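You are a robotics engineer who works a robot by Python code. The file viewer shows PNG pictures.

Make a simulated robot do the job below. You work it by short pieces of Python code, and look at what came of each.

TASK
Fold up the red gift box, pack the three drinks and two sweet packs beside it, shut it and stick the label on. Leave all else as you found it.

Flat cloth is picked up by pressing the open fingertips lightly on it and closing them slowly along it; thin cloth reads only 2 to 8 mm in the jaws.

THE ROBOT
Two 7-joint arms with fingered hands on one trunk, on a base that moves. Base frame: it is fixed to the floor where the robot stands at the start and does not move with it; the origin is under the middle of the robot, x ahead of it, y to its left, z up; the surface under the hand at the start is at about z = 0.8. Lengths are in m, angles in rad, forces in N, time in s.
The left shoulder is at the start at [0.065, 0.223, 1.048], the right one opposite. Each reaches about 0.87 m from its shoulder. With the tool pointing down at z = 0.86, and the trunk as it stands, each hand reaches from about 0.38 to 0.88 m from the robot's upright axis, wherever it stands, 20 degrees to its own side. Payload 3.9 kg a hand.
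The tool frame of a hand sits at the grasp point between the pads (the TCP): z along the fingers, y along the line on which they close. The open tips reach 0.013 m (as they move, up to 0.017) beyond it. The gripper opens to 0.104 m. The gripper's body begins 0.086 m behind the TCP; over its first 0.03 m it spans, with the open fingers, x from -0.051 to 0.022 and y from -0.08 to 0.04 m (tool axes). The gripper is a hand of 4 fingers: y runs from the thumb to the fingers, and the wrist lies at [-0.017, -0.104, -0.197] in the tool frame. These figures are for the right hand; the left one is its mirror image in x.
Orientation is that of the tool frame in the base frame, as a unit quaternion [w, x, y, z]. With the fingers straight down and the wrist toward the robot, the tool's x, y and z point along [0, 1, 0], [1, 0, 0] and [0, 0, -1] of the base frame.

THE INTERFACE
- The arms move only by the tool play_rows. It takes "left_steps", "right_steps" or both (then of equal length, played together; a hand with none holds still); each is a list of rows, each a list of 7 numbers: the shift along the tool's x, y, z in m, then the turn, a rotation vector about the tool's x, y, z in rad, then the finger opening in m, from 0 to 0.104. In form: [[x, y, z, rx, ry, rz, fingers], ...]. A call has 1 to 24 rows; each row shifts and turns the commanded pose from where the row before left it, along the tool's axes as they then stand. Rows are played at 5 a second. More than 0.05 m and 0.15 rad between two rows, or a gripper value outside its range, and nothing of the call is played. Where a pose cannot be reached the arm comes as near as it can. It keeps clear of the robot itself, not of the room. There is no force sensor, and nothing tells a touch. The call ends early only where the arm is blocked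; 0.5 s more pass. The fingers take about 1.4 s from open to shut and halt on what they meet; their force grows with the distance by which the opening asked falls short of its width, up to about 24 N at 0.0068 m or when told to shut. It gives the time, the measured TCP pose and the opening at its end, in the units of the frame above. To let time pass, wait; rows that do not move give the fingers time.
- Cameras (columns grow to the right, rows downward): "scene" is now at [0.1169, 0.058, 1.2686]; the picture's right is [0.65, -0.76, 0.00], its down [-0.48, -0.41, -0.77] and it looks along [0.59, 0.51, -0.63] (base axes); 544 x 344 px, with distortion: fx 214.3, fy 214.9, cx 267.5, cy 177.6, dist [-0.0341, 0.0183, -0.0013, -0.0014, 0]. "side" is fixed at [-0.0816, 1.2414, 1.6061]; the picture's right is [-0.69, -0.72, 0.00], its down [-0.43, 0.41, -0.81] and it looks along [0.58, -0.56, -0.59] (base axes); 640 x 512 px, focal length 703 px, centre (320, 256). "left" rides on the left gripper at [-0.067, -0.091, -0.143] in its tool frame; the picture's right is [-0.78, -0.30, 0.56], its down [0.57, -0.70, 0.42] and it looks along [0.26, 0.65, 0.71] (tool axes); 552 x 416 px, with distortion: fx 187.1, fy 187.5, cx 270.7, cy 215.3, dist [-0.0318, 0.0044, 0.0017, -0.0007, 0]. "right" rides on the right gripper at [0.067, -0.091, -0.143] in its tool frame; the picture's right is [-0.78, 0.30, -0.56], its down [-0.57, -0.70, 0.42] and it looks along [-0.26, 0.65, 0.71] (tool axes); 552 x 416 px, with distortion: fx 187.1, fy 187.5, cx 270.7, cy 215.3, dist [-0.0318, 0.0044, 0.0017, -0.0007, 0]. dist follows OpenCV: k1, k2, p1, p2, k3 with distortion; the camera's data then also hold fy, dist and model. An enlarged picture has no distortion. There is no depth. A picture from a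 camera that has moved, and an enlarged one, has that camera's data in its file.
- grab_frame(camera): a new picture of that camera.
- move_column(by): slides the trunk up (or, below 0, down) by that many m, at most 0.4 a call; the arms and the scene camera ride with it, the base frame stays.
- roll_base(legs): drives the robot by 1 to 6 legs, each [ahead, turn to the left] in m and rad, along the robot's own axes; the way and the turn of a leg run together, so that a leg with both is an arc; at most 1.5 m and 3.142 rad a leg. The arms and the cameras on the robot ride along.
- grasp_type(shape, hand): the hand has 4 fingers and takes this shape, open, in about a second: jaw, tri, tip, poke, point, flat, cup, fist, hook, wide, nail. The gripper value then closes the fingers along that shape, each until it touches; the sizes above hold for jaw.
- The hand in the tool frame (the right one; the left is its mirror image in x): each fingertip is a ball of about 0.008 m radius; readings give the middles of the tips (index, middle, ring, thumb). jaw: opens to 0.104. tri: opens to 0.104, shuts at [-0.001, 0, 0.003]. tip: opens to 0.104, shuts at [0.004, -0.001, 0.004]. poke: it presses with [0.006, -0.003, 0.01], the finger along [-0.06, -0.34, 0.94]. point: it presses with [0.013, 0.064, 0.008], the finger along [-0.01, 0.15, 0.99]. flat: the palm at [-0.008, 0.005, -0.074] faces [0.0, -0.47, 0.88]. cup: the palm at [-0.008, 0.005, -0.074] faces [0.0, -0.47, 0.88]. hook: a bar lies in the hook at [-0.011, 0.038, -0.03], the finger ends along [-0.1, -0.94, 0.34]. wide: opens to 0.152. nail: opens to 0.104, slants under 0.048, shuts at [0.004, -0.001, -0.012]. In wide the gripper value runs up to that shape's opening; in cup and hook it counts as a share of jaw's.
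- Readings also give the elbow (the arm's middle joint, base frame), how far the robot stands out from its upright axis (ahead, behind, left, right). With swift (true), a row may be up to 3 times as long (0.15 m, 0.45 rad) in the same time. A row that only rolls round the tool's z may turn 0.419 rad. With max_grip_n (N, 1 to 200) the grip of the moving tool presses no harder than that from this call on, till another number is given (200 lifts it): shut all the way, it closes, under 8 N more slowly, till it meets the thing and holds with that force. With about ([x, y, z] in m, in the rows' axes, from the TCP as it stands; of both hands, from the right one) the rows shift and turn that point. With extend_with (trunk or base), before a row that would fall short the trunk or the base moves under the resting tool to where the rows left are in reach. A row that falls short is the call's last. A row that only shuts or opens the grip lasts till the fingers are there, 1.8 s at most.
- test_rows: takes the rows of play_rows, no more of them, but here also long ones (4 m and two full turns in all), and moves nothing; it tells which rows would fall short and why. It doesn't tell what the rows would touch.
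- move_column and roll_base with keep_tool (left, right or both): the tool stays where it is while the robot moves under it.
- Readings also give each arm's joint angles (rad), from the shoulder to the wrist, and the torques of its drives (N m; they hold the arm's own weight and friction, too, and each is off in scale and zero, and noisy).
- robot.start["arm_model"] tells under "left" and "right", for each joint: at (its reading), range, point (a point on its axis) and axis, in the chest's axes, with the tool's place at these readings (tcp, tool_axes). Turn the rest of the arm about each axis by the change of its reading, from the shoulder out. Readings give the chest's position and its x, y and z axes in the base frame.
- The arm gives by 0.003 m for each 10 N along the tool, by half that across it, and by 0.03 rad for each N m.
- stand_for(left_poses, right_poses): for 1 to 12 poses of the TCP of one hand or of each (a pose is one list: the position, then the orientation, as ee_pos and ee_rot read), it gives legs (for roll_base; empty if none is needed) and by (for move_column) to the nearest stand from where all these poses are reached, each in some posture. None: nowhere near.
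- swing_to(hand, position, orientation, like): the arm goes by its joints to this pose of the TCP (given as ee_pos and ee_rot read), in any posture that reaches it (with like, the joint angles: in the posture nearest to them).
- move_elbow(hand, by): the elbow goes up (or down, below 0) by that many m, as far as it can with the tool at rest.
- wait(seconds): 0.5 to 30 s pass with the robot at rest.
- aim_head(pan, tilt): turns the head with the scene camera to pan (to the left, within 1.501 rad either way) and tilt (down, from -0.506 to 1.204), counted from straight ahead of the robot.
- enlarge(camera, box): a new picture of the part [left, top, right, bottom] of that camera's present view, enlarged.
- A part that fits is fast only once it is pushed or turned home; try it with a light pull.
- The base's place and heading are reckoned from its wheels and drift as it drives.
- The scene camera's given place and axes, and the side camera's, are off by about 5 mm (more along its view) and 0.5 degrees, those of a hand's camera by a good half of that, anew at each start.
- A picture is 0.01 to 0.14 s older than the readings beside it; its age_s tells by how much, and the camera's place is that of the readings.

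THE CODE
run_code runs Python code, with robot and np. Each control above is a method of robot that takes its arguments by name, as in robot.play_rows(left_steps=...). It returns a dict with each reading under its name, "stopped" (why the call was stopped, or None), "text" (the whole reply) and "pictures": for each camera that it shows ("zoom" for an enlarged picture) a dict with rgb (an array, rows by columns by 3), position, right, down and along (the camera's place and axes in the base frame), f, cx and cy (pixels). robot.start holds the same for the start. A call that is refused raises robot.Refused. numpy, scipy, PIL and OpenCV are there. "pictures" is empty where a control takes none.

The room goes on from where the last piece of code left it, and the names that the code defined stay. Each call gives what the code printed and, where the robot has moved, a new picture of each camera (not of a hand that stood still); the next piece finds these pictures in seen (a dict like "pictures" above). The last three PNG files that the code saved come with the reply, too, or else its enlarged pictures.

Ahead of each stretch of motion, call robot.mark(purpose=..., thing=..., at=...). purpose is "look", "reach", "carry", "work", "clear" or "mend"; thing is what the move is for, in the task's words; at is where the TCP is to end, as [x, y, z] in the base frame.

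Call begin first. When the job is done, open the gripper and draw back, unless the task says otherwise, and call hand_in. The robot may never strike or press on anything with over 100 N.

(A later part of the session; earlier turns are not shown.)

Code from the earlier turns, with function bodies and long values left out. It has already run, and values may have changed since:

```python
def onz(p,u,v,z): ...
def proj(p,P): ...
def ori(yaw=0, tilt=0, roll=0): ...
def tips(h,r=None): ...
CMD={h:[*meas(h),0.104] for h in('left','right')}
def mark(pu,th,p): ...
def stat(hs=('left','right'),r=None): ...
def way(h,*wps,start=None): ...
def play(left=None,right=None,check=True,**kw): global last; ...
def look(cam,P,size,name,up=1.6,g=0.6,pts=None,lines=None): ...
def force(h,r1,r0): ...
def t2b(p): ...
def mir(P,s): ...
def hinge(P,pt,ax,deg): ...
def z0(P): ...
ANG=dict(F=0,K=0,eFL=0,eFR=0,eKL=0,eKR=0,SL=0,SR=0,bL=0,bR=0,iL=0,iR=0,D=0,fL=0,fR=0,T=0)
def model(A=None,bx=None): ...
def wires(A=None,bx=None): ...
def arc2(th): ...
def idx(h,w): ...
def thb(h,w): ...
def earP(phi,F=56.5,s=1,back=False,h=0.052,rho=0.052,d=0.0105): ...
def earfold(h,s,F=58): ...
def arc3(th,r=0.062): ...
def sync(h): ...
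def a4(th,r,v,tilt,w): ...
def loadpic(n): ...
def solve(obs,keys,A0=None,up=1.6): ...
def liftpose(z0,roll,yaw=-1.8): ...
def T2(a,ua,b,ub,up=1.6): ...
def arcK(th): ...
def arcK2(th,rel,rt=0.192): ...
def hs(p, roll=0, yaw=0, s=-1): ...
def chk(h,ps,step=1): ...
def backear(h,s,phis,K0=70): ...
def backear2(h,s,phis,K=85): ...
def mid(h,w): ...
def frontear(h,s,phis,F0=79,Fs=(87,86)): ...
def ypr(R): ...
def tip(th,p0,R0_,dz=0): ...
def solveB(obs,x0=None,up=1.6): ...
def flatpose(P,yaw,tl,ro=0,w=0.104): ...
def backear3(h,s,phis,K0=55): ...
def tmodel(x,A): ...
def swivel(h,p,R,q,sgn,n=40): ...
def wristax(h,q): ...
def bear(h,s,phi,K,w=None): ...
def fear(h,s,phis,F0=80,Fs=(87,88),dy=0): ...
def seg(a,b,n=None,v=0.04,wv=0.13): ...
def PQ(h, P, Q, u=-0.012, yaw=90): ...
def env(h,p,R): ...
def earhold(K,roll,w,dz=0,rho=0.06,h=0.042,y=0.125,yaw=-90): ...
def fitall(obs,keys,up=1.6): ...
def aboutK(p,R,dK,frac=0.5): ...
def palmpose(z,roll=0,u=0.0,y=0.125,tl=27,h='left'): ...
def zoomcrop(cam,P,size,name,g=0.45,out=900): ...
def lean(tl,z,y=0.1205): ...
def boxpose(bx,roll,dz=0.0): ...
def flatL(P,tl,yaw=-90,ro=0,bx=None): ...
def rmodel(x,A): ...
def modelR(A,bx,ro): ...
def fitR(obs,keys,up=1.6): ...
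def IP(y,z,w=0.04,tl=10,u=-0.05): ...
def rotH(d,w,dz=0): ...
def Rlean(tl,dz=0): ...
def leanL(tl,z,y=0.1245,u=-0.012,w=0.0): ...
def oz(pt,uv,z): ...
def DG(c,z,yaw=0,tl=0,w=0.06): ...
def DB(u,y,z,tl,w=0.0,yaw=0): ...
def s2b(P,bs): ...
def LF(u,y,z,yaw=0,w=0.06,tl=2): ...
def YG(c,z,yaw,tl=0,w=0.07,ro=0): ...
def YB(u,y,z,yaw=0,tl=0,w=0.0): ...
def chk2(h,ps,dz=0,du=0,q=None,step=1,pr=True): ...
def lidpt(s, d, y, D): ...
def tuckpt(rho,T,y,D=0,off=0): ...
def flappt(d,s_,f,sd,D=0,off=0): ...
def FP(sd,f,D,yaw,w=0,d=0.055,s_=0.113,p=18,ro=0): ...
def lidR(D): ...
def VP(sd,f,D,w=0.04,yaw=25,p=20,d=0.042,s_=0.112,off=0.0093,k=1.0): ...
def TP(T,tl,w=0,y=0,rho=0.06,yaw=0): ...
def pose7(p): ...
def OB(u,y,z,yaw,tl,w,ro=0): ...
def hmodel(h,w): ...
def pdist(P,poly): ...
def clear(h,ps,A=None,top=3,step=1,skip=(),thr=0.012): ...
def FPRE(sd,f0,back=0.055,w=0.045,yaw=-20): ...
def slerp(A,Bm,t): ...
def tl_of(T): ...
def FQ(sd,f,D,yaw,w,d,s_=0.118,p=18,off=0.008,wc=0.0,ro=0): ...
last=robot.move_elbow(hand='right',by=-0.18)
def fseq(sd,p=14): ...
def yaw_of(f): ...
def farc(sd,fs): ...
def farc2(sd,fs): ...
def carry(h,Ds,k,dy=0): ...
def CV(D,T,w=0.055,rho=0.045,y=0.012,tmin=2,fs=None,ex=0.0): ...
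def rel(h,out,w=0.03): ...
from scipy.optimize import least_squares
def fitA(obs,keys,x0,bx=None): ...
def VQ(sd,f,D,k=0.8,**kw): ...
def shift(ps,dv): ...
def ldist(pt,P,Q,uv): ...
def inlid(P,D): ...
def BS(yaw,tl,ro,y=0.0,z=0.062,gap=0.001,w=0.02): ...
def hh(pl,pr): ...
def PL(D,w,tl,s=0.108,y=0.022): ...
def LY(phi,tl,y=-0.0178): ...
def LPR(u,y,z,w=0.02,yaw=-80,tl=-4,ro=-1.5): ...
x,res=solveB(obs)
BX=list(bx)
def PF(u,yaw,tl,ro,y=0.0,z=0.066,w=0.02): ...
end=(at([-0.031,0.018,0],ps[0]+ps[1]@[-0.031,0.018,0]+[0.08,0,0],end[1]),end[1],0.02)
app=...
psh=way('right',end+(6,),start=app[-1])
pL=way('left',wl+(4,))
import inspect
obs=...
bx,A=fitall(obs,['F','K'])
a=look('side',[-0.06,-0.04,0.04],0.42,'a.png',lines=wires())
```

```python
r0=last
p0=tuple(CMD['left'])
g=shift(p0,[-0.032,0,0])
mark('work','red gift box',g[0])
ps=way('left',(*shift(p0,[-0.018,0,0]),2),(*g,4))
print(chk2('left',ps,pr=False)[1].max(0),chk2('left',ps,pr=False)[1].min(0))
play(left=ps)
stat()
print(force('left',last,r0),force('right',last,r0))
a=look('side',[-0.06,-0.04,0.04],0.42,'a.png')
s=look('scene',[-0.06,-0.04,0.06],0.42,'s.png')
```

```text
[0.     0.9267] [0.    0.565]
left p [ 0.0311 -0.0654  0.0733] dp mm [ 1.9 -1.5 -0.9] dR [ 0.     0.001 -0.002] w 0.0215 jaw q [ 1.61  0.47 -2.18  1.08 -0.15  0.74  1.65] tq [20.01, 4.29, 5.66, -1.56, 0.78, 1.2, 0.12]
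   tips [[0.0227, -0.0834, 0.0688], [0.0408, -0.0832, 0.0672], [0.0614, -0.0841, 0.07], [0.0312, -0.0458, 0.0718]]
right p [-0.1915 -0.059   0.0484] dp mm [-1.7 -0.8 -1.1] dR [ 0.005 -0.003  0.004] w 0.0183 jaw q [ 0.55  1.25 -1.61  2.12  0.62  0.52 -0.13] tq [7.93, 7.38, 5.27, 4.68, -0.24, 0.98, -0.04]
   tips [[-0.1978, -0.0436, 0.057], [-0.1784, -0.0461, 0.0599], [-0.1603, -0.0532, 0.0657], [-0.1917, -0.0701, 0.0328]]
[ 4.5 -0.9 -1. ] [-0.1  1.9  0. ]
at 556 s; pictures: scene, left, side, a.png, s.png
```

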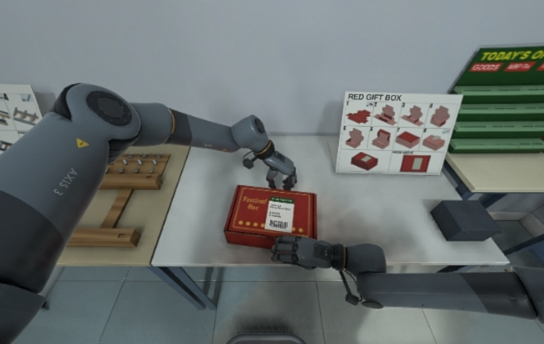

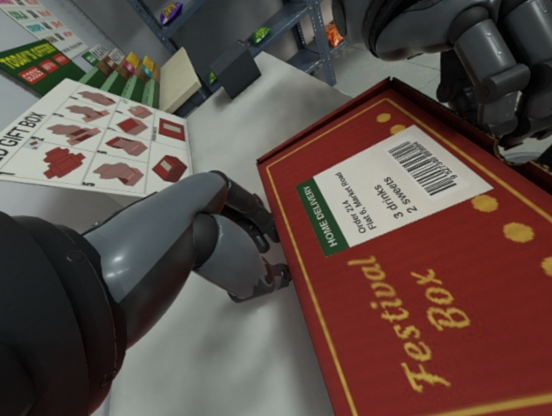

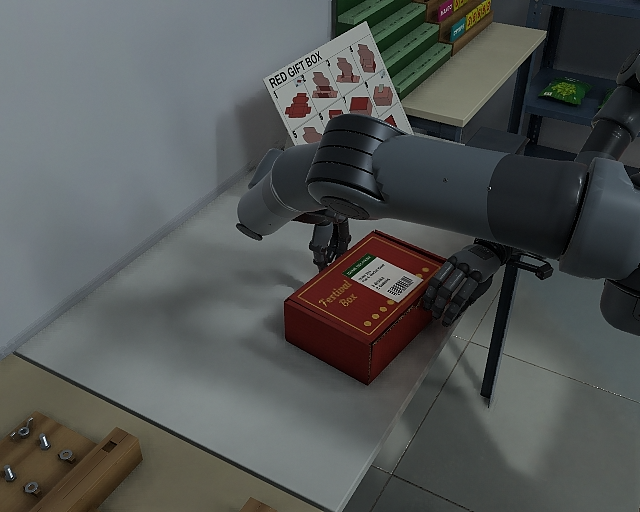

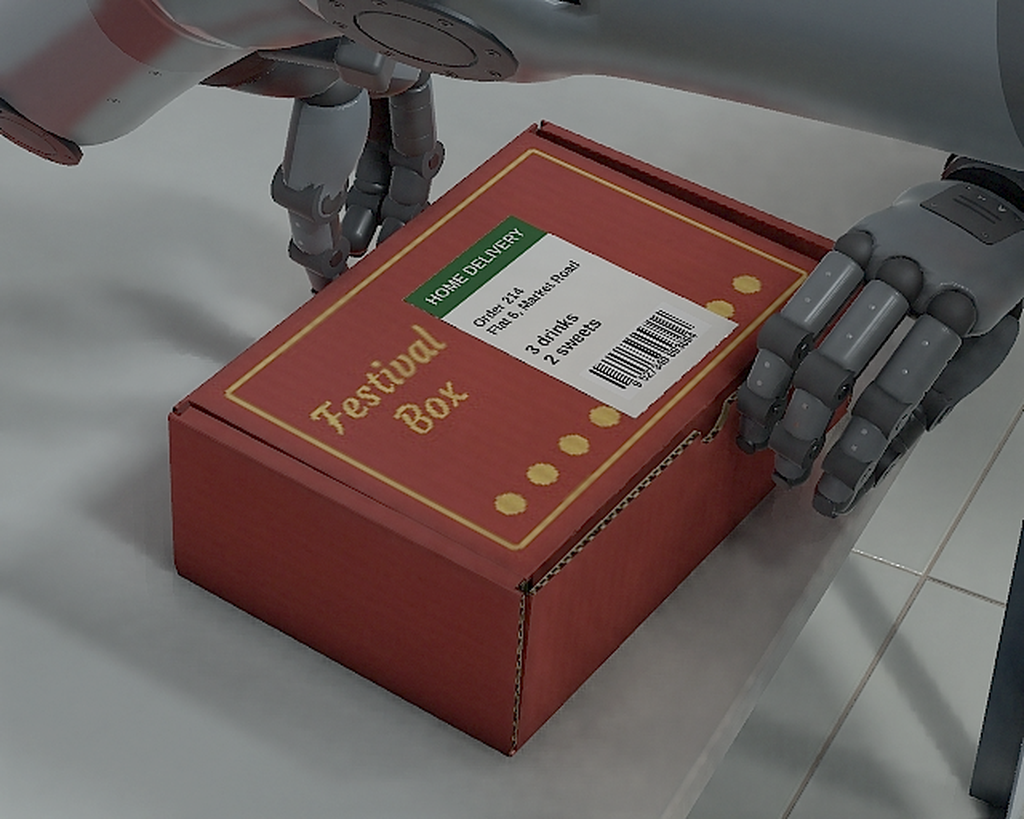

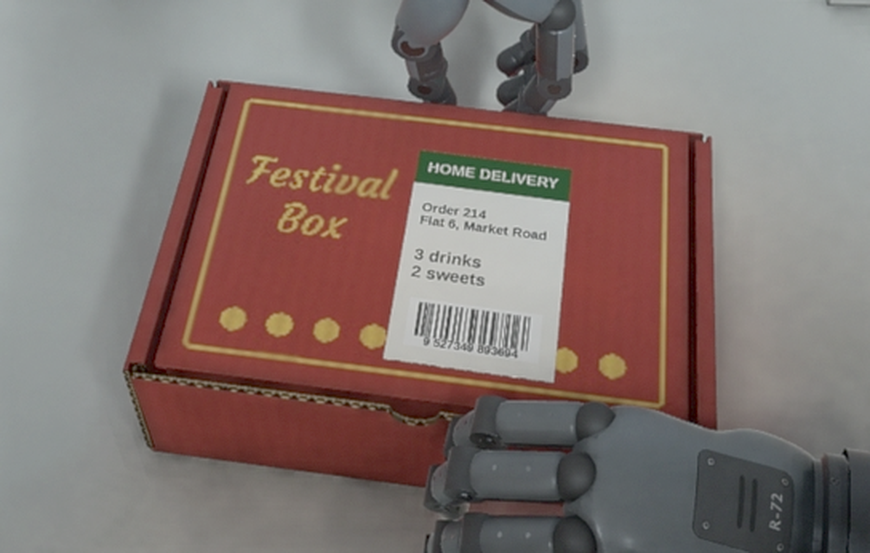

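```python
p0=tuple(CMD['left'])
g=shift(p0,[-0.006,0,0])
mark('work','red gift box',g[0])
play(left=way('left',(*g,3)))
stat()
print(force('left',last,r0),force('right',last,r0))
a=look('side',[-0.06,-0.04,0.04],0.42,'a.png')
s=look('scene',[-0.06,-0.04,0.06],0.42,'s.png')
```

```text
left p [ 0.024  -0.067   0.0749] dp mm [ 0.8 -3.9  0.7] dR [-0.    -0.001 -0.003] w 0.0204 jaw q [ 1.62  0.49 -2.18  1.12 -0.16  0.72  1.65] tq [19.25, 4.05, 5.84, -0.7, 0.73, 1.41, 0.1]
   tips [[0.0161, -0.0834, 0.0705], [0.0337, -0.0848, 0.0689], [0.0543, -0.0857, 0.0717], [0.0241, -0.0475, 0.0734]]
right p [-0.1918 -0.0589  0.0484] dp mm [-2.  -0.7 -1.1] dR [ 0.004 -0.003  0.006] w 0.0183 jaw q [ 0.55  1.25 -1.61  2.12  0.62  0.52 -0.13] tq [8.23, 7.45, 6.49, 4.44, -0.17, 1.01, -0.03]
   tips [[-0.1982, -0.0435, 0.057], [-0.1787, -0.046, 0.0599], [-0.1606, -0.053, 0.0657], [-0.192, -0.07, 0.0328]]
[ 5.8 -0.8 -0.5] [-1.9  1.5 -0. ]
at 557 s; pictures: scene, left, side, a.png, s.png
```

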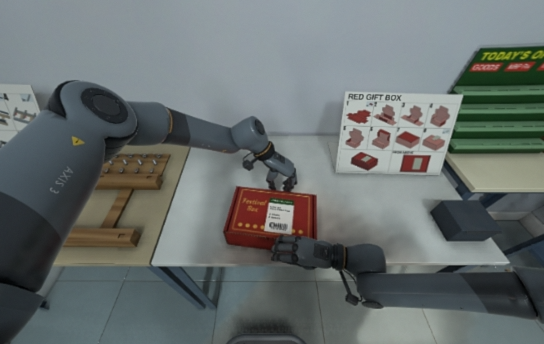

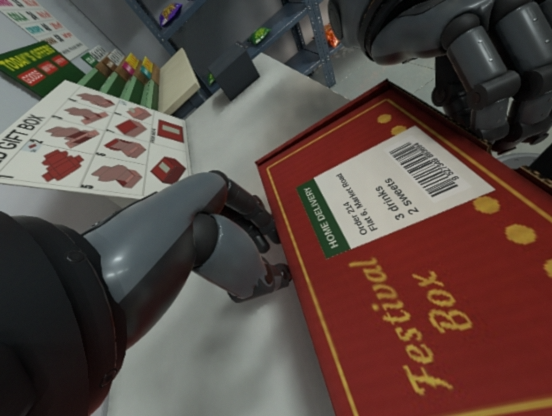

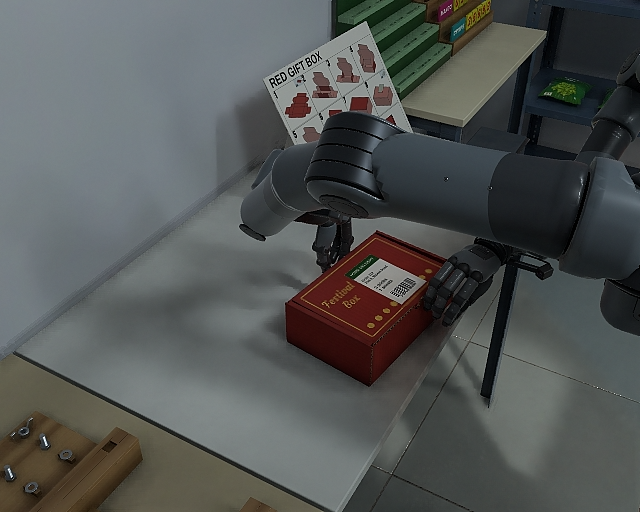

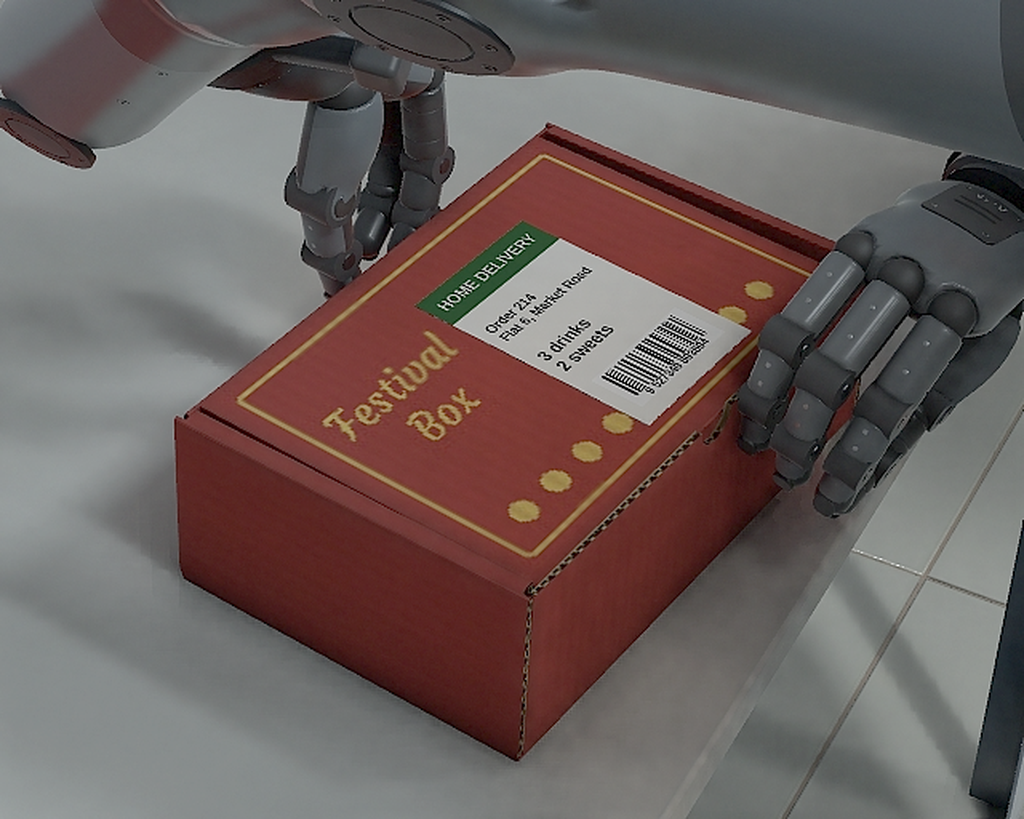

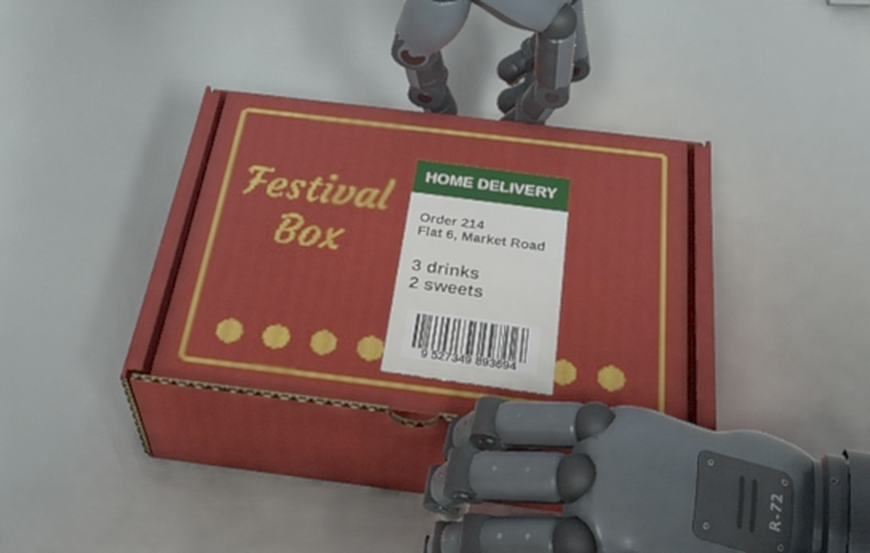

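```python
obs=[(a,[0.083,0.1288,0.0],0,(183,578)),(a,[-0.083,0.1288,0.0],0,(519,760)),(a,[0.083,0.1288,0.085],0,(175,418)),(a,[0.083,-0.1288,0.085],0,(548,124)),(a,[-0.083,0.1288,0.085],0,(526,598))]
bx,res=solveB(obs);print(bx,res)
BX[:]=list(bx);by=np.degrees(BX[2]);ANG.update(F=90,K=90,D=91,T=90)
# label corners on lid plane
def onz(f,uv,z,up=1.6):
    def r(x): return proj(f,[x[0],x[1],z])[0]*up-np.array(uv)
    x=least_squares(r,[BX[0],BX[1]]).x;return np.round(t2b([x[0],x[1],z]),4)
for uv in [(416,306),(523,222),(752,331),(647,426)]: print(onz(a,uv,0.085))
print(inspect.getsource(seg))
print(CMD)
pL=tuple(CMD['left'])
ps=way('left',(*shift(pL,[0.010,0,0.006]),1),(*shift(pL,[0.010,0,0.04]),2),LPR(-0.045,-0.022,0.115),(*LPR(-0.045,-0.022,0.097),2))
print(len(ps));chk2('left',ps);clear('left',ps)
for z in(0.093,):
    p,R,w=LPR(-0.045,-0.022,z)
    print([np.round(t2b(p+R@np.array(f('left',w))),4).tolist() for f in(idx,mid,thb)])
```

```text
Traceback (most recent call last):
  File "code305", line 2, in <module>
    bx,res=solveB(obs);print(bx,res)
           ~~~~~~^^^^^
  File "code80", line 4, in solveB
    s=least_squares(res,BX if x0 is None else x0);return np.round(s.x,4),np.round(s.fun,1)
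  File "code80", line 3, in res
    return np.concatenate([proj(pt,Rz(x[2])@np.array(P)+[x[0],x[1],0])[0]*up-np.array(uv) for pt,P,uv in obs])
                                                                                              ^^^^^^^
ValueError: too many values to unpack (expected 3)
at 557 s; pictures: none, as the robot has not moved
```

```python
bx,res=solveB([(o[0],o[1],o[3]) for o in obs]);print(bx,res)
BX[:]=list(bx);by=np.degrees(BX[2]);ANG.update(F=90,K=90,D=91,T=90)
def onz2(f,uv,z,up=1.6):
    def r(x): return proj(f,[x[0],x[1],z])[0]*up-np.array(uv)
    x=least_squares(r,[BX[0],BX[1]]).x;return np.round(t2b([x[0],x[1],z]),4)
for uv in [(416,306),(523,222),(752,331),(647,426)]: print(onz2(a,uv,0.085))
pL=tuple(CMD['left'])
ps=way('left',(*shift(pL,[0.010,0,0.006]),1),(*shift(pL,[0.010,0,0.04]),2),LPR(-0.045,-0.022,0.115),(*LPR(-0.045,-0.022,0.097),2))
print(len(ps));chk2('left',ps);clear('left',ps)
for z in(0.093,):
    p,R,w=LPR(-0.045,-0.022,z)
    print([np.round(t2b(p+R@np.array(f('left',w))),4).tolist() for f in(idx,mid,thb)])
```

```text
[-0.07   -0.0396 -0.1397] [-2.4 -0.9 -0.2  3.6 -0.6 -2.3  0.3 -2.5  2.7  0.3]
[0.0502 0.0154 0.085 ]
[ 0.0488 -0.0592  0.085 ]
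[-0.0662 -0.0542  0.085 ]
[-0.0648  0.0218  0.085 ]
10
[ 0.033 -0.064  0.08 ] [ 1.53  0.51 -2.01  1.04 -0.38  0.79  1.76] e 0.0 mg 0.55 2 elb [-0.16  0.23  0.43] wr [0.07 0.02 0.28]
[ 0.033 -0.064  0.097] [ 1.5   0.54 -1.89  1.05 -0.53  0.84  1.85] e 0.0 mg 0.67 2 elb [-0.16  0.24  0.43] wr [0.07 0.02 0.3 ]
[ 0.033 -0.064  0.114] [ 1.48  0.57 -1.8   1.06 -0.64  0.89  1.91] e 0.0 mg 0.77 2 elb [-0.16  0.25  0.43] wr [0.07 0.02 0.32]
[ 0.001 -0.059  0.115] [ 1.47  0.68 -1.76  1.26 -0.76  0.81  2.02] e 0.0 mg 0.81 2 elb [-0.17  0.28  0.44] wr [0.03 0.03 0.32]
[-0.032 -0.054  0.117] [ 1.47  0.77 -1.75  1.44 -0.86  0.73  2.13] e 0.0 mg 0.81 2 elb [-0.18  0.3   0.44] wr [-0.    0.04  0.32]
[-0.064 -0.049  0.118] [ 1.48  0.84 -1.77  1.59 -0.94  0.66  2.24] e 0.0 mg 0.77 6 elb [-0.19  0.32  0.45] wr [-0.04  0.04  0.32]
[-0.097 -0.043  0.119] [ 1.52  0.9  -1.81  1.74 -1.02  0.58  2.34] e 0.0 mg 0.66 6 elb [-0.19  0.33  0.47] wr [-0.07  0.05  0.32]
[-0.129 -0.038  0.121] [ 1.58  0.95 -1.88  1.87 -1.09  0.5   2.46] e 0.0 mg 0.55 6 elb [-0.2   0.34  0.49] wr [-0.11  0.05  0.32]
[-0.129 -0.038  0.112] [ 1.57  0.94 -1.89  1.86 -1.09  0.48  2.45] e 0.0 mg 0.55 6 elb [-0.2   0.34  0.48] wr [-0.11  0.05  0.31]
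[-0.129 -0.038  0.103] [ 1.55  0.92 -1.9   1.85 -1.1   0.47  2.44] e 0.0 mg 0.56 6 elb [-0.2   0.34  0.48] wr [-0.11  0.05  0.31]
0 [ 0.106 -0.01   0.08 ] 0.02 [(8.4, 'itip', 'back'), (10.2, 'itip', 'lid'), (10.4, 'idip', 'back')] low 0.066
1 [ 0.106 -0.01   0.097] 0.02 [(10.6, 'itip', 'back'), (10.6, 'itip', 'lid')] low 0.083
2 [ 0.106 -0.01   0.114] 0.02 [] low 0.1
3 [ 0.073 -0.01   0.115] 0.02 [] low 0.101
4 [ 0.04  -0.009  0.117] 0.02 [] low 0.103
5 [ 0.007 -0.008  0.118] 0.02 [] low 0.104
6 [-0.026 -0.007  0.119] 0.02 [] low 0.106
7 [-0.059 -0.007  0.121] 0.02 [] low 0.107
8 [-0.059 -0.007  0.112] 0.02 [] low 0.098
9 [-0.059 -0.007  0.103] 0.02 [(6.2, 'mtip', 'lid'), (7.0, 'itip', 'lid'), (9.3, 'rtip', 'lid')] low 0.089
[[-0.0638, -0.0249, 0.0938], [-0.045, -0.022, 0.093], [-0.0622, 0.0123, 0.0974]]
at 557 s; pictures: none, as the robot has not moved
```

```python
pL=tuple(CMD['left']);pR=tuple(CMD['right'])
psL=way('left',(*shift(pL,[0.010,0,0.006]),1),(*shift(pL,[0.010,0,0.038]),1),(*LPR(0.06,-0.022,0.118),1),LPR(-0.035,-0.020,0.115),(*LPR(-0.040,-0.020,0.104),1),(*LPR(-0.040,-0.020,0.096),1))
print(len(psL));print(chk2('left',psL,pr=False)[1].round(3).tolist());clear('left',psL)
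RF=(np.array([-0.15,-0.30,0.15]),ori(60,35,0),0.104)
psR=way('right',(*shift(pR,[-0.015,0,0]),1),(pR[0]+[-0.022,-0.06,0.015],None,0.03,2),(np.array([-0.20,-0.22,0.10]),ori(72,42,0),0.07,3),(*RF,3))
print(len(psR));chk2('right',psR);clear('right',psR)
n=max(len(psL),len(psR))
print([hh((psL+[psL[-1]]*n)[i],(psR+[psR[-1]]*n)[i])[0] for i in range(n)])
```

```text
9
[[0.0, 0.551], [0.0, 0.676], [0.0, 0.728], [0.0, 0.733], [0.0, 0.727], [0.0, 0.69], [0.0, 0.607], [0.0, 0.599], [0.0, 0.602]]
0 [ 0.106 -0.01   0.08 ] 0.02 [(8.4, 'itip', 'back'), (10.2, 'itip', 'lid'), (10.4, 'idip', 'back')] low 0.066
1 [ 0.106 -0.01   0.112] 0.02 [] low 0.098
2 [ 0.076 -0.008  0.118] 0.02 [] low 0.104
3 [ 0.046 -0.007  0.124] 0.02 [] low 0.11
4 [ 0.015 -0.006  0.123] 0.02 [] low 0.109
5 [-0.017 -0.005  0.122] 0.02 [] low 0.108
6 [-0.049 -0.005  0.121] 0.02 [] low 0.107
7 [-0.054 -0.005  0.11 ] 0.02 [] low 0.096
8 [-0.054 -0.005  0.102] 0.02 [(5.1, 'mtip', 'lid'), (5.9, 'itip', 'lid'), (8.2, 'rtip', 'lid')] low 0.088
9
[-0.205 -0.056  0.049] [ 0.45  1.26 -1.54  2.16  0.58  0.48 -0.12] e 0.0 mg 0.35 3 elb [-0.38 -0.51  0.33] wr [-0.24 -0.27  0.11]
[-0.208 -0.087  0.057] [ 0.41  1.35 -1.51  2.16  0.48  0.56 -0.03] e 0.0 mg 0.35 3 elb [-0.39 -0.52  0.35] wr [-0.24 -0.3   0.12]
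[-0.212 -0.118  0.064] [ 0.36  1.44 -1.47  2.16  0.4   0.64  0.05] e 0.0 mg 0.36 3 elb [-0.41 -0.52  0.37] wr [-0.25 -0.33  0.13]
[-0.208 -0.152  0.076] [ 0.3   1.54 -1.4   2.17  0.38  0.69  0.14] e 0.0 mg 0.35 3 elb [-0.42 -0.53  0.4 ] wr [-0.25 -0.36  0.14]
[-0.204 -0.186  0.088] [ 0.26  1.63 -1.35  2.17  0.37  0.75  0.22] e 0.0 mg 0.35 3 elb [-0.43 -0.53  0.42] wr [-0.25 -0.39  0.16]
[-0.2  -0.22  0.1 ] [ 0.22  1.72 -1.3   2.16  0.38  0.82  0.3 ] e 0.0 mg 0.36 3 elb [-0.44 -0.53  0.45] wr [-0.25 -0.42  0.18]
[-0.183 -0.247  0.117] [ 0.18  1.81 -1.23  2.18  0.46  0.81  0.32] e 0.0 mg 0.33 3 elb [-0.45 -0.53  0.47] wr [-0.24 -0.44  0.2 ]
[-0.167 -0.273  0.133] [ 0.17  1.9  -1.18  2.2   0.53  0.8   0.35] e 0.0 mg 0.31 3 elb [-0.45 -0.53  0.5 ] wr [-0.24 -0.46  0.23]
[-0.15 -0.3   0.15] [ 0.17  1.99 -1.15  2.21  0.61  0.79  0.38] e 0.0 mg 0.31 3 elb [-0.45 -0.52  0.52] wr [-0.23 -0.48  0.25]
0 [-0.131 -0.035  0.049] 0.02 [(10.3, 'rtip', 'front'), (10.5, 'rdip', 'front')] low 0.025
1 [-0.13  -0.066  0.057] 0.025 [(9.3, 'rtip', 'front'), (11.7, 'rdip', 'front')] low 0.031
2 [-0.129 -0.098  0.064] 0.03 [(8.4, 'rtip', 'front'), (11.7, 'rtip', 'lid'), (11.7, 'rtip', 'tuck')] low 0.037
3 [-0.121 -0.131  0.076] 0.043 [(7.4, 'rtip', 'front'), (10.3, 'rtip', 'innerR'), (11.9, 'rtip', 'lid')] low 0.044
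4 [-0.112 -0.164  0.088] 0.057 [] low 0.052
5 [-0.104 -0.197  0.1  ] 0.07 [] low 0.06
6 [-0.083 -0.221  0.117] 0.081 [] low 0.074
7 [-0.063 -0.245  0.133] 0.093 [] low 0.089
8 [-0.043 -0.269  0.15 ] 0.104 [] low 0.104
[np.float64(0.181), np.float64(0.186), np.float64(0.162), np.float64(0.135), np.float64(0.116), np.float64(0.114), np.float64(0.116), np.float64(0.131), np.float64(0.155)]
at 557 s; pictures: none, as the robot has not moved
```

```python
psR=way('right',(*shift(pR,[-0.019,0,0]),1),(pR[0]+[-0.028,-0.06,0.015],None,0.03,2),(np.array([-0.205,-0.22,0.10]),ori(72,42,0),0.07,3),(*RF,3))
mark('reach','label',psL[-1][0])
play(left=psL,right=psR)
stat()
r0=last
a=look('side',[-0.07,-0.04,0.04],0.42,'a.png')
s=look('scene',[-0.07,-0.04,0.06],0.42,'s.png')
```

```text
left p [-0.1228 -0.0376  0.1021] dp mm [ 1.1 -1.   0.6] dR [ 0.002  0.003 -0.005] w 0.021 jaw q [ 1.84  0.81 -2.29  1.92 -0.36  0.23  1.86] tq [16.6, 4.6, 6.12, -0.34, 0.47, -0.06, 0.04]
   tips [[-0.1308, -0.0557, 0.0973], [-0.1117, -0.0547, 0.0966], [-0.0913, -0.0543, 0.1006], [-0.1239, -0.018, 0.1006]]
right p [-0.1503 -0.3016  0.1485] dp mm [-0.3 -1.6 -1.5] dR [-0.001 -0.002  0.005] w 0.0963 jaw q [ 0.64  1.97 -1.63  2.19  0.53  0.79  0.41] tq [5.41, 8.95, 4.89, 0.56, 0.24, 1.04, -0.04]
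   tips [[-0.1368, -0.2536, 0.177], [-0.116, -0.2634, 0.1787], [-0.0972, -0.2784, 0.1798], [-0.1736, -0.3418, 0.1137]]
at 561 s; pictures: scene, right, left, side, a.png, s.png
```

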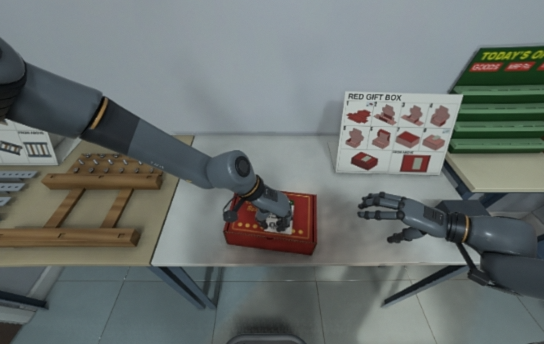

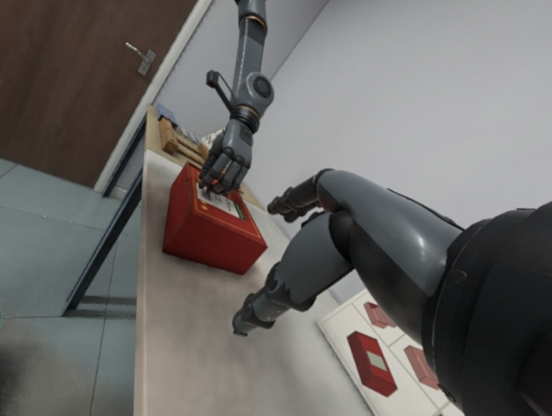

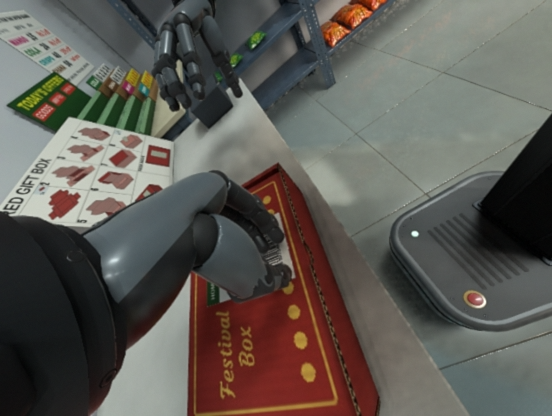

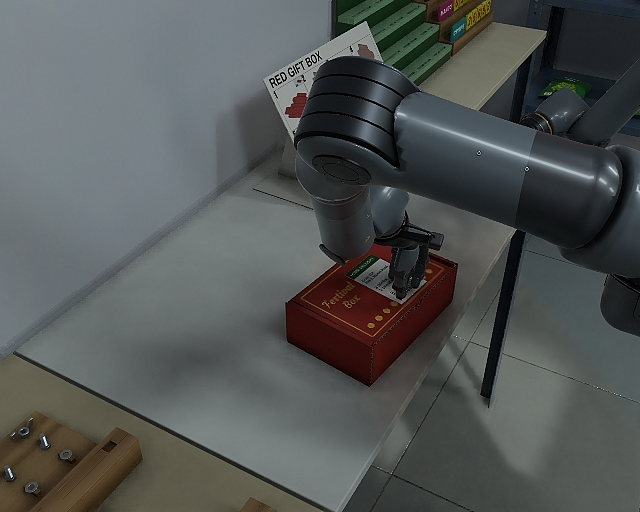

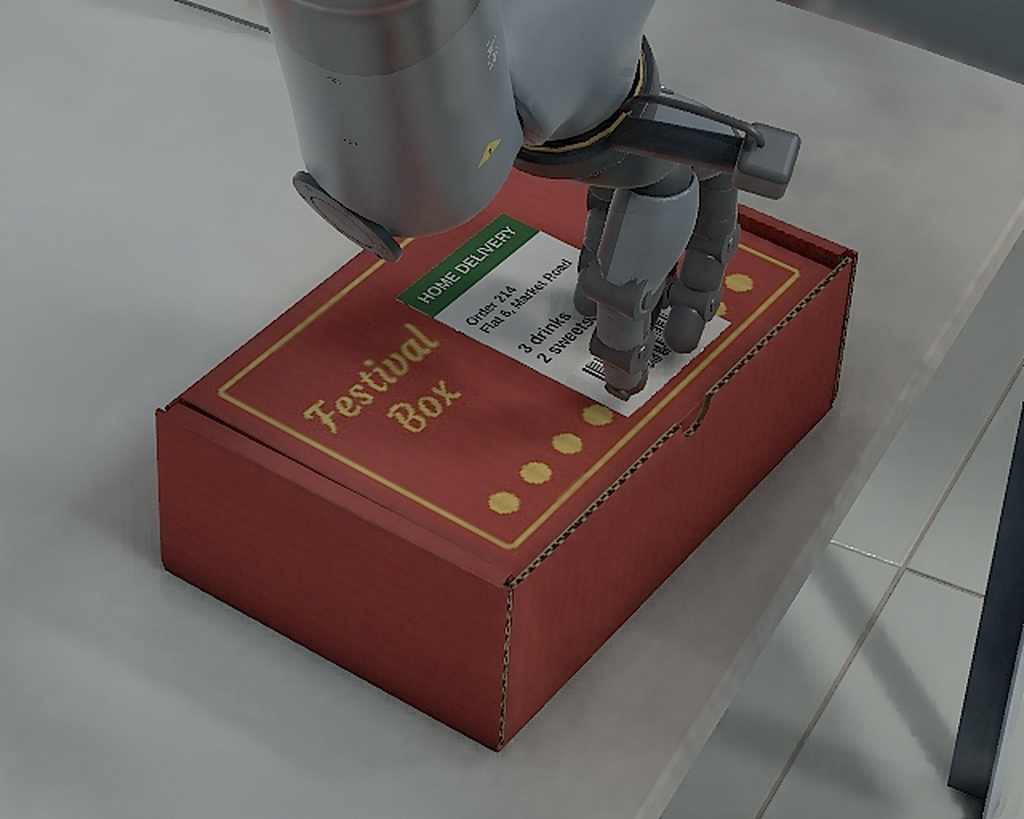

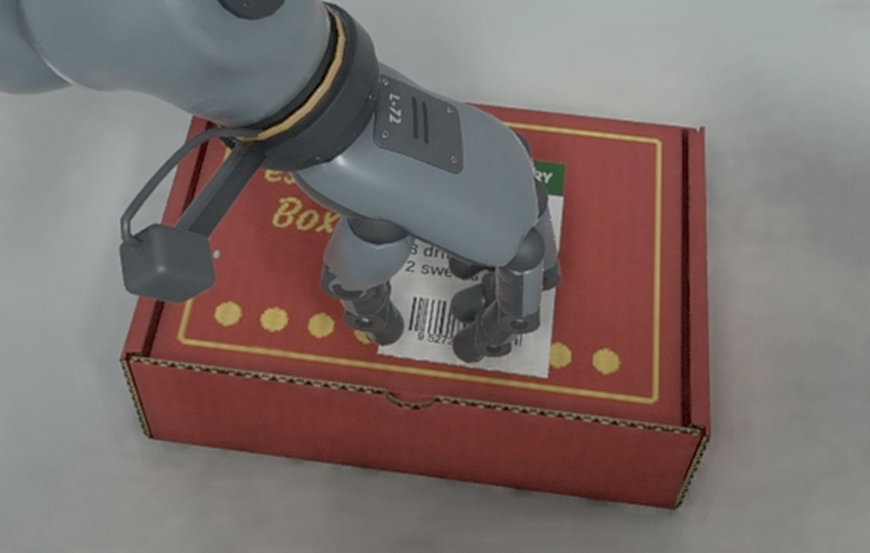

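```python
g=LPR(-0.040,-0.020,0.0855)
mark('work','label',g[0])
play(left=way('left',(*g,2),(*g,2)))
stat(['left']);print(force('left',last,r0))
a=look('side',[-0.07,-0.04,0.04],0.42,'a.png')
```

```text
left p [-0.1249 -0.0392  0.0964] dp mm [-1.  -2.7  5.4] dR [-0.005 -0.002 -0.008] w 0.0213 jaw q [ 1.82  0.8  -2.28  1.91 -0.36  0.21  1.85] tq [11.89, 3.79, 2.5, -0.61, -0.11, 0.06, -0.13]
   tips [[-0.1321, -0.0567, 0.0912], [-0.1134, -0.0558, 0.092], [-0.0934, -0.0561, 0.0952], [-0.1259, -0.0197, 0.0948]]
[-0.4 -1.1 11.5]
at 563 s; pictures: scene, left, side, a.png
```

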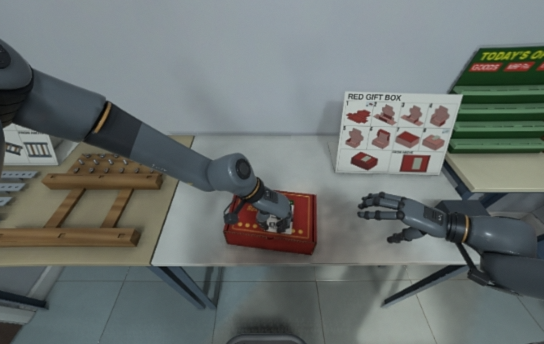

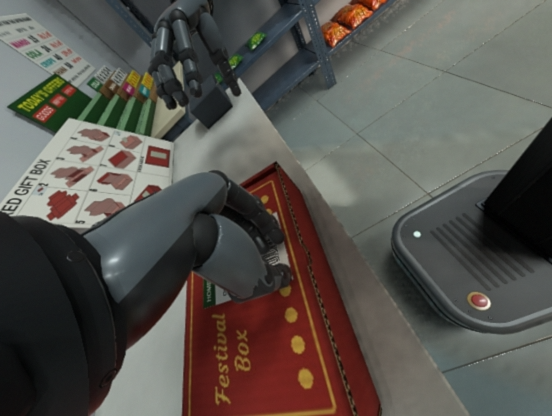

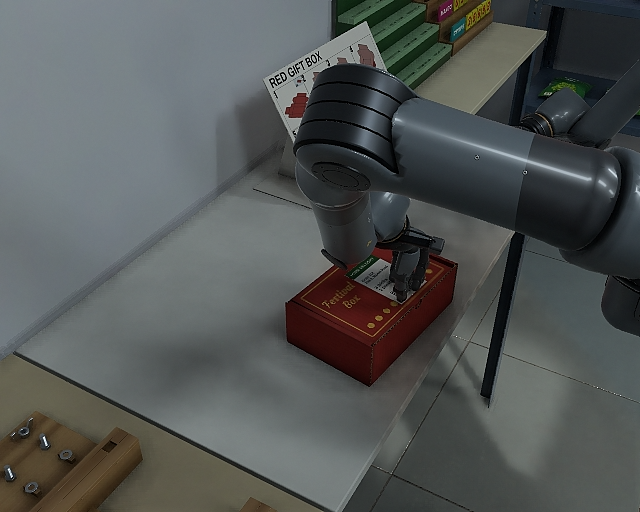

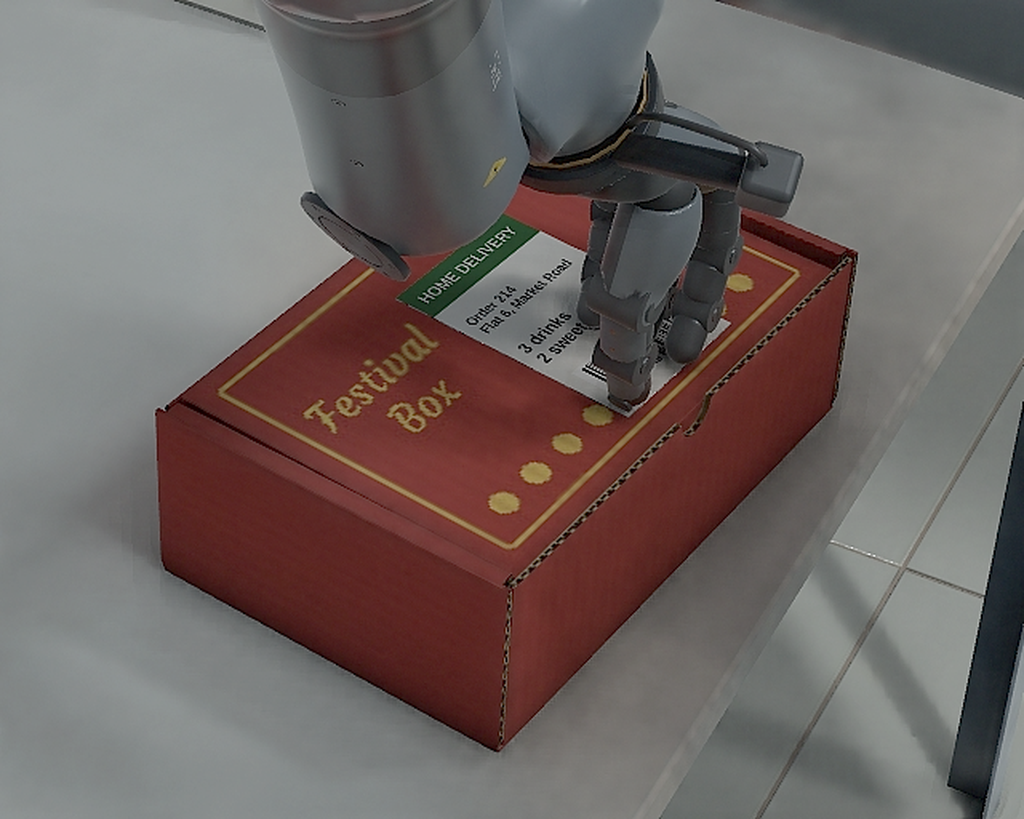

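```python
g=LPR(0.004,-0.019,0.087)
ps=way('left',(*LPR(-0.040,-0.020,0.104),1),(*LPR(-0.02,-0.0195,0.111),1),(*LPR(0.004,-0.019,0.106),1),(*LPR(0.004,-0.019,0.097),1),(*g,2),(*g,2))
print(chk2('left',ps,pr=False)[1].round(3).tolist())
mark('work','label',g[0])
play(left=ps)
stat(['left']);print(force('left',last,r0))
a=look('side',[-0.07,-0.04,0.04],0.42,'a.png')
```

```text
[[0.0, 0.307], [0.0, 0.382], [0.0, 0.475], [0.0, 0.527], [0.0, 0.572], [0.0, 0.611], [0.0, 0.645], [0.0, 0.673]]
left p [-0.0802 -0.0448  0.0975] dp mm [-0.  -3.1  5. ] dR [-0.005 -0.002 -0.008] w 0.0205 jaw q [ 1.78  0.76 -2.24  1.75 -0.31  0.32  1.8 ] tq [13.93, 3.55, 3.05, 0.04, 0.0, 0.1, 0.03]
   tips [[-0.0874, -0.0623, 0.0923], [-0.0687, -0.0614, 0.0931], [-0.0487, -0.0616, 0.0963], [-0.0812, -0.0253, 0.0959]]
[ 0.4 -1.1  6.9]
at 566 s; pictures: scene, left, side, a.png
```

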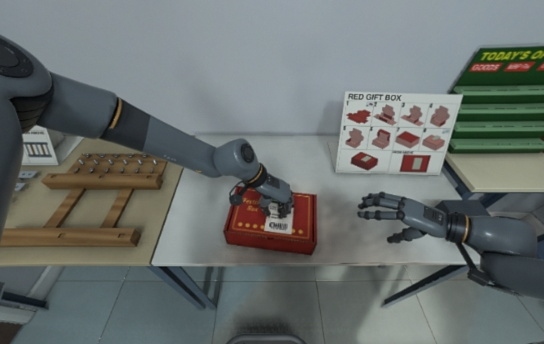

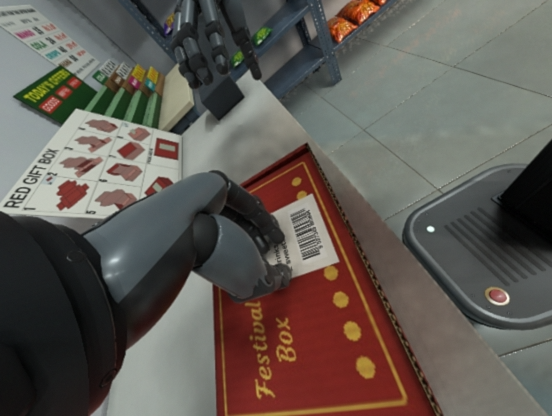

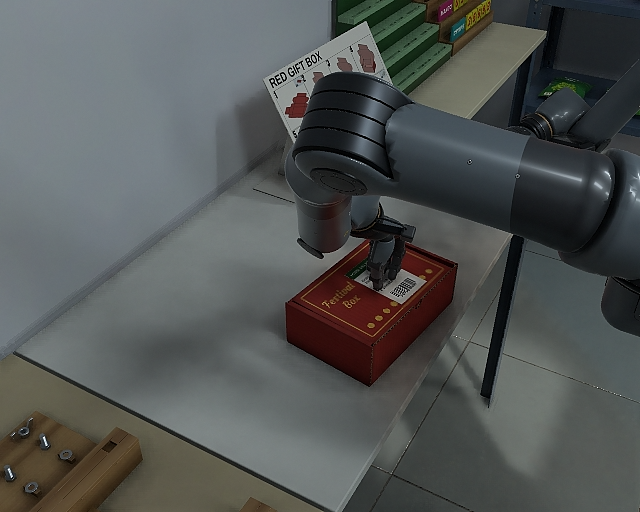

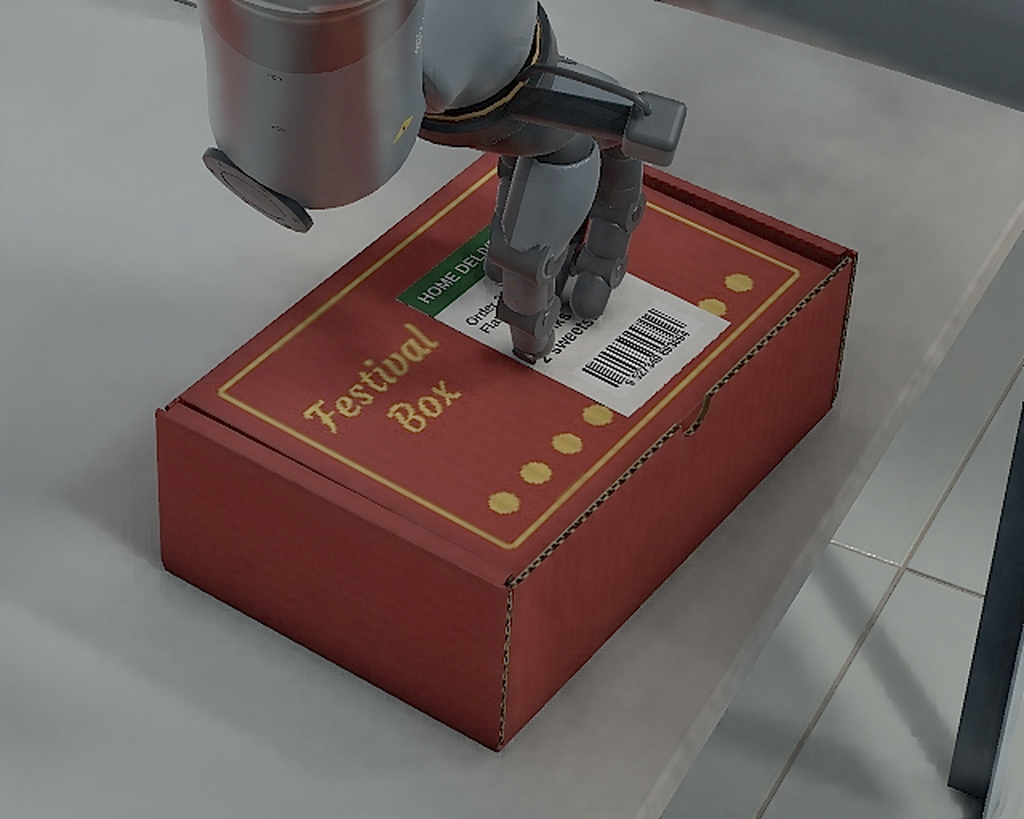

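```python
pL=tuple(CMD['left'])
LF=(np.array([-0.07,0.20,0.19]),ori(-65,15,0),0.104)
ps=way('left',(pL[0]+[0,0,0.02],None,None,1),(pL[0]+[0,0.02,0.055],None,0.035,1),LF)
o=chk2('left',ps,pr=False)[1];print(len(ps),o.round(3).tolist())
clear('left',ps)
assert o[:,0].max()<0.002 and o[:,1].min()>0.15
mark('clear','red gift box',LF[0])
play(left=ps)
stat()
a=look('side',[-0.07,-0.04,0.04],0.42,'a.png')
s=look('scene',[-0.07,-0.04,0.06],0.42,'s.png')
```

```text
8 [[0.0, 0.376], [0.0, 0.454], [0.0, 0.557], [0.0, 0.596], [0.0, 0.553], [0.0, 0.521], [0.0, 0.5], [0.0, 0.488]]
0 [-0.01  -0.004  0.113] 0.02 [] low 0.099
1 [-0.013  0.016  0.148] 0.035 [] low 0.133
2 [-0.016  0.053  0.155] 0.046 [] low 0.142
3 [-0.02   0.09   0.162] 0.058 [] low 0.149
4 [-0.023  0.127  0.169] 0.07 [] low 0.153
5 [-0.026  0.164  0.176] 0.081 [] low 0.157
6 [-0.03   0.2    0.183] 0.092 [] low 0.16
7 [-0.033  0.237  0.19 ] 0.104 [] low 0.163
left p [-0.0681  0.1989  0.1889] dp mm [ 1.9 -1.1 -1.1] dR [-0.006 -0.    -0.008] w 0.092 jaw q [ 1.57  1.76 -2.15  2.05 -0.17  0.51  1.35] tq [10.95, 2.22, 6.9, 0.24, 0.56, 0.24, 0.07]
   tips [[-0.0571, 0.146, 0.1991], [-0.0347, 0.1545, 0.1993], [-0.0152, 0.1648, 0.2021], [-0.0904, 0.2475, 0.172]]
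right p [-0.1489 -0.3002  0.1497] dp mm [ 1.1 -0.2 -0.3] dR [-0.003 -0.003  0.002] w 0.0958 jaw q [ 0.64  1.97 -1.63  2.19  0.53  0.79  0.41] tq [5.48, 9.78, 5.45, 1.33, 0.15, 0.87, -0.01]
   tips [[-0.1359, -0.2534, 0.1784], [-0.1141, -0.2607, 0.1807], [-0.094, -0.275, 0.1842], [-0.1733, -0.3424, 0.1146]]
at 570 s; pictures: scene, left, side, a.png, s.png
```

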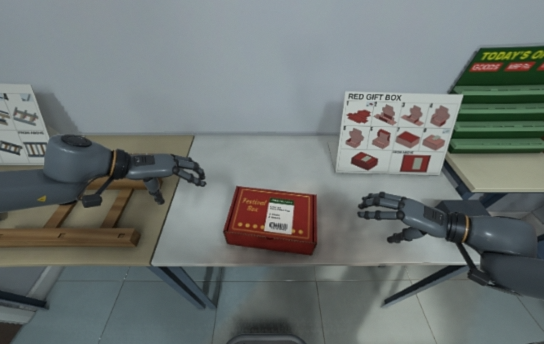

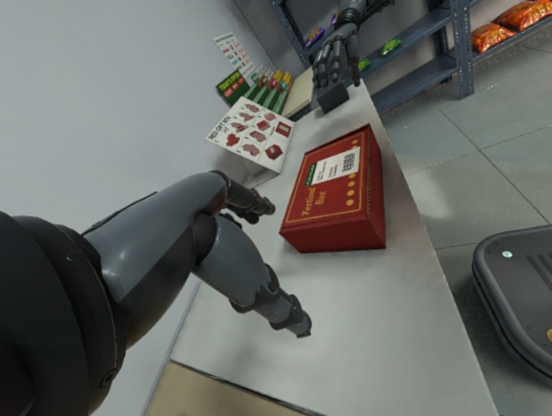

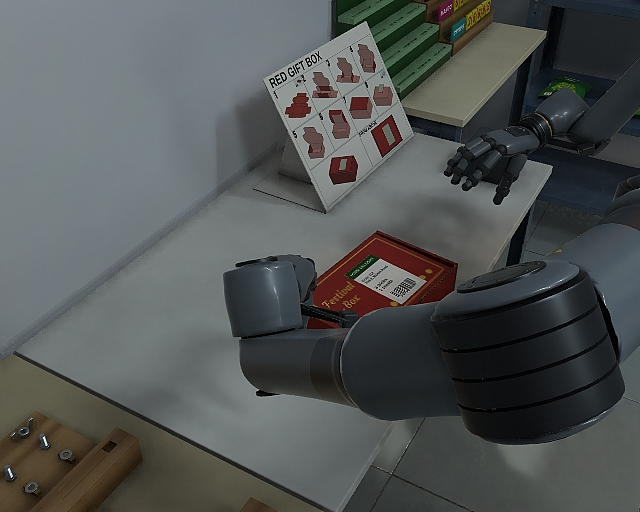

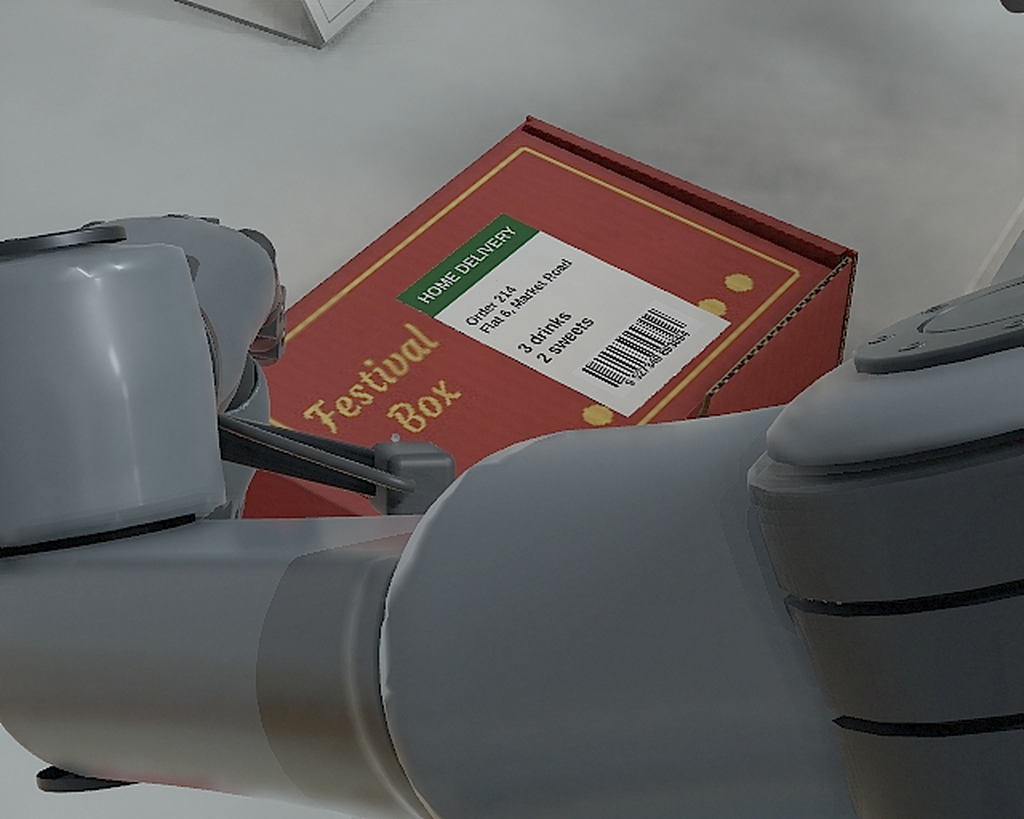

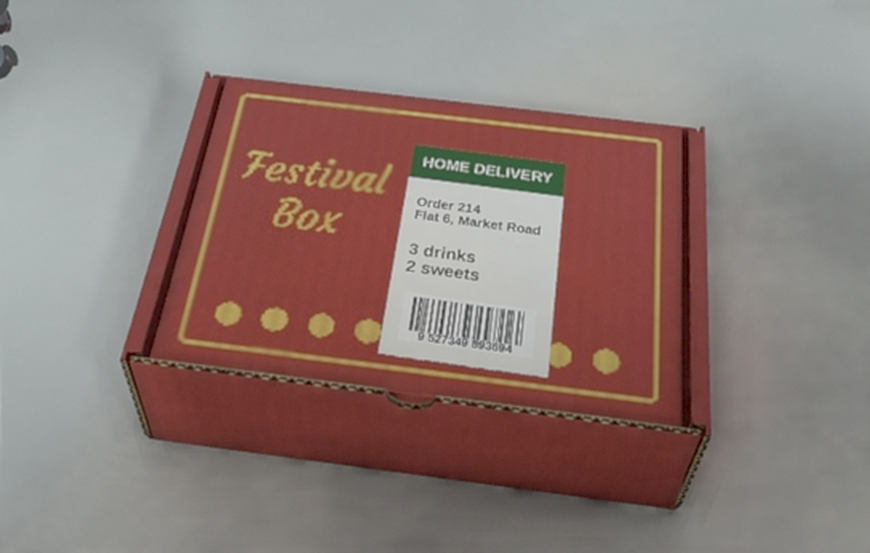

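```python
from PIL import Image
robot.wait(seconds=4)
s=look('scene',[-0.07,-0.04,0.06],0.42,'s.png')
l=look('left',[-0.07,-0.04,0.05],0.42,'l.png')
p0=robot.start['pictures']['side']['rgb'];p1=robot.grab_frame(camera='side')['pictures']['side']['rgb']
im=np.hstack([p0,p1]).astype(float)/255
Image.fromarray((im**0.7*255).astype(np.uint8)).save('cmp.png')
```

```text
at 578 s; pictures: scene, side, s.png, l.png, cmp.png
```

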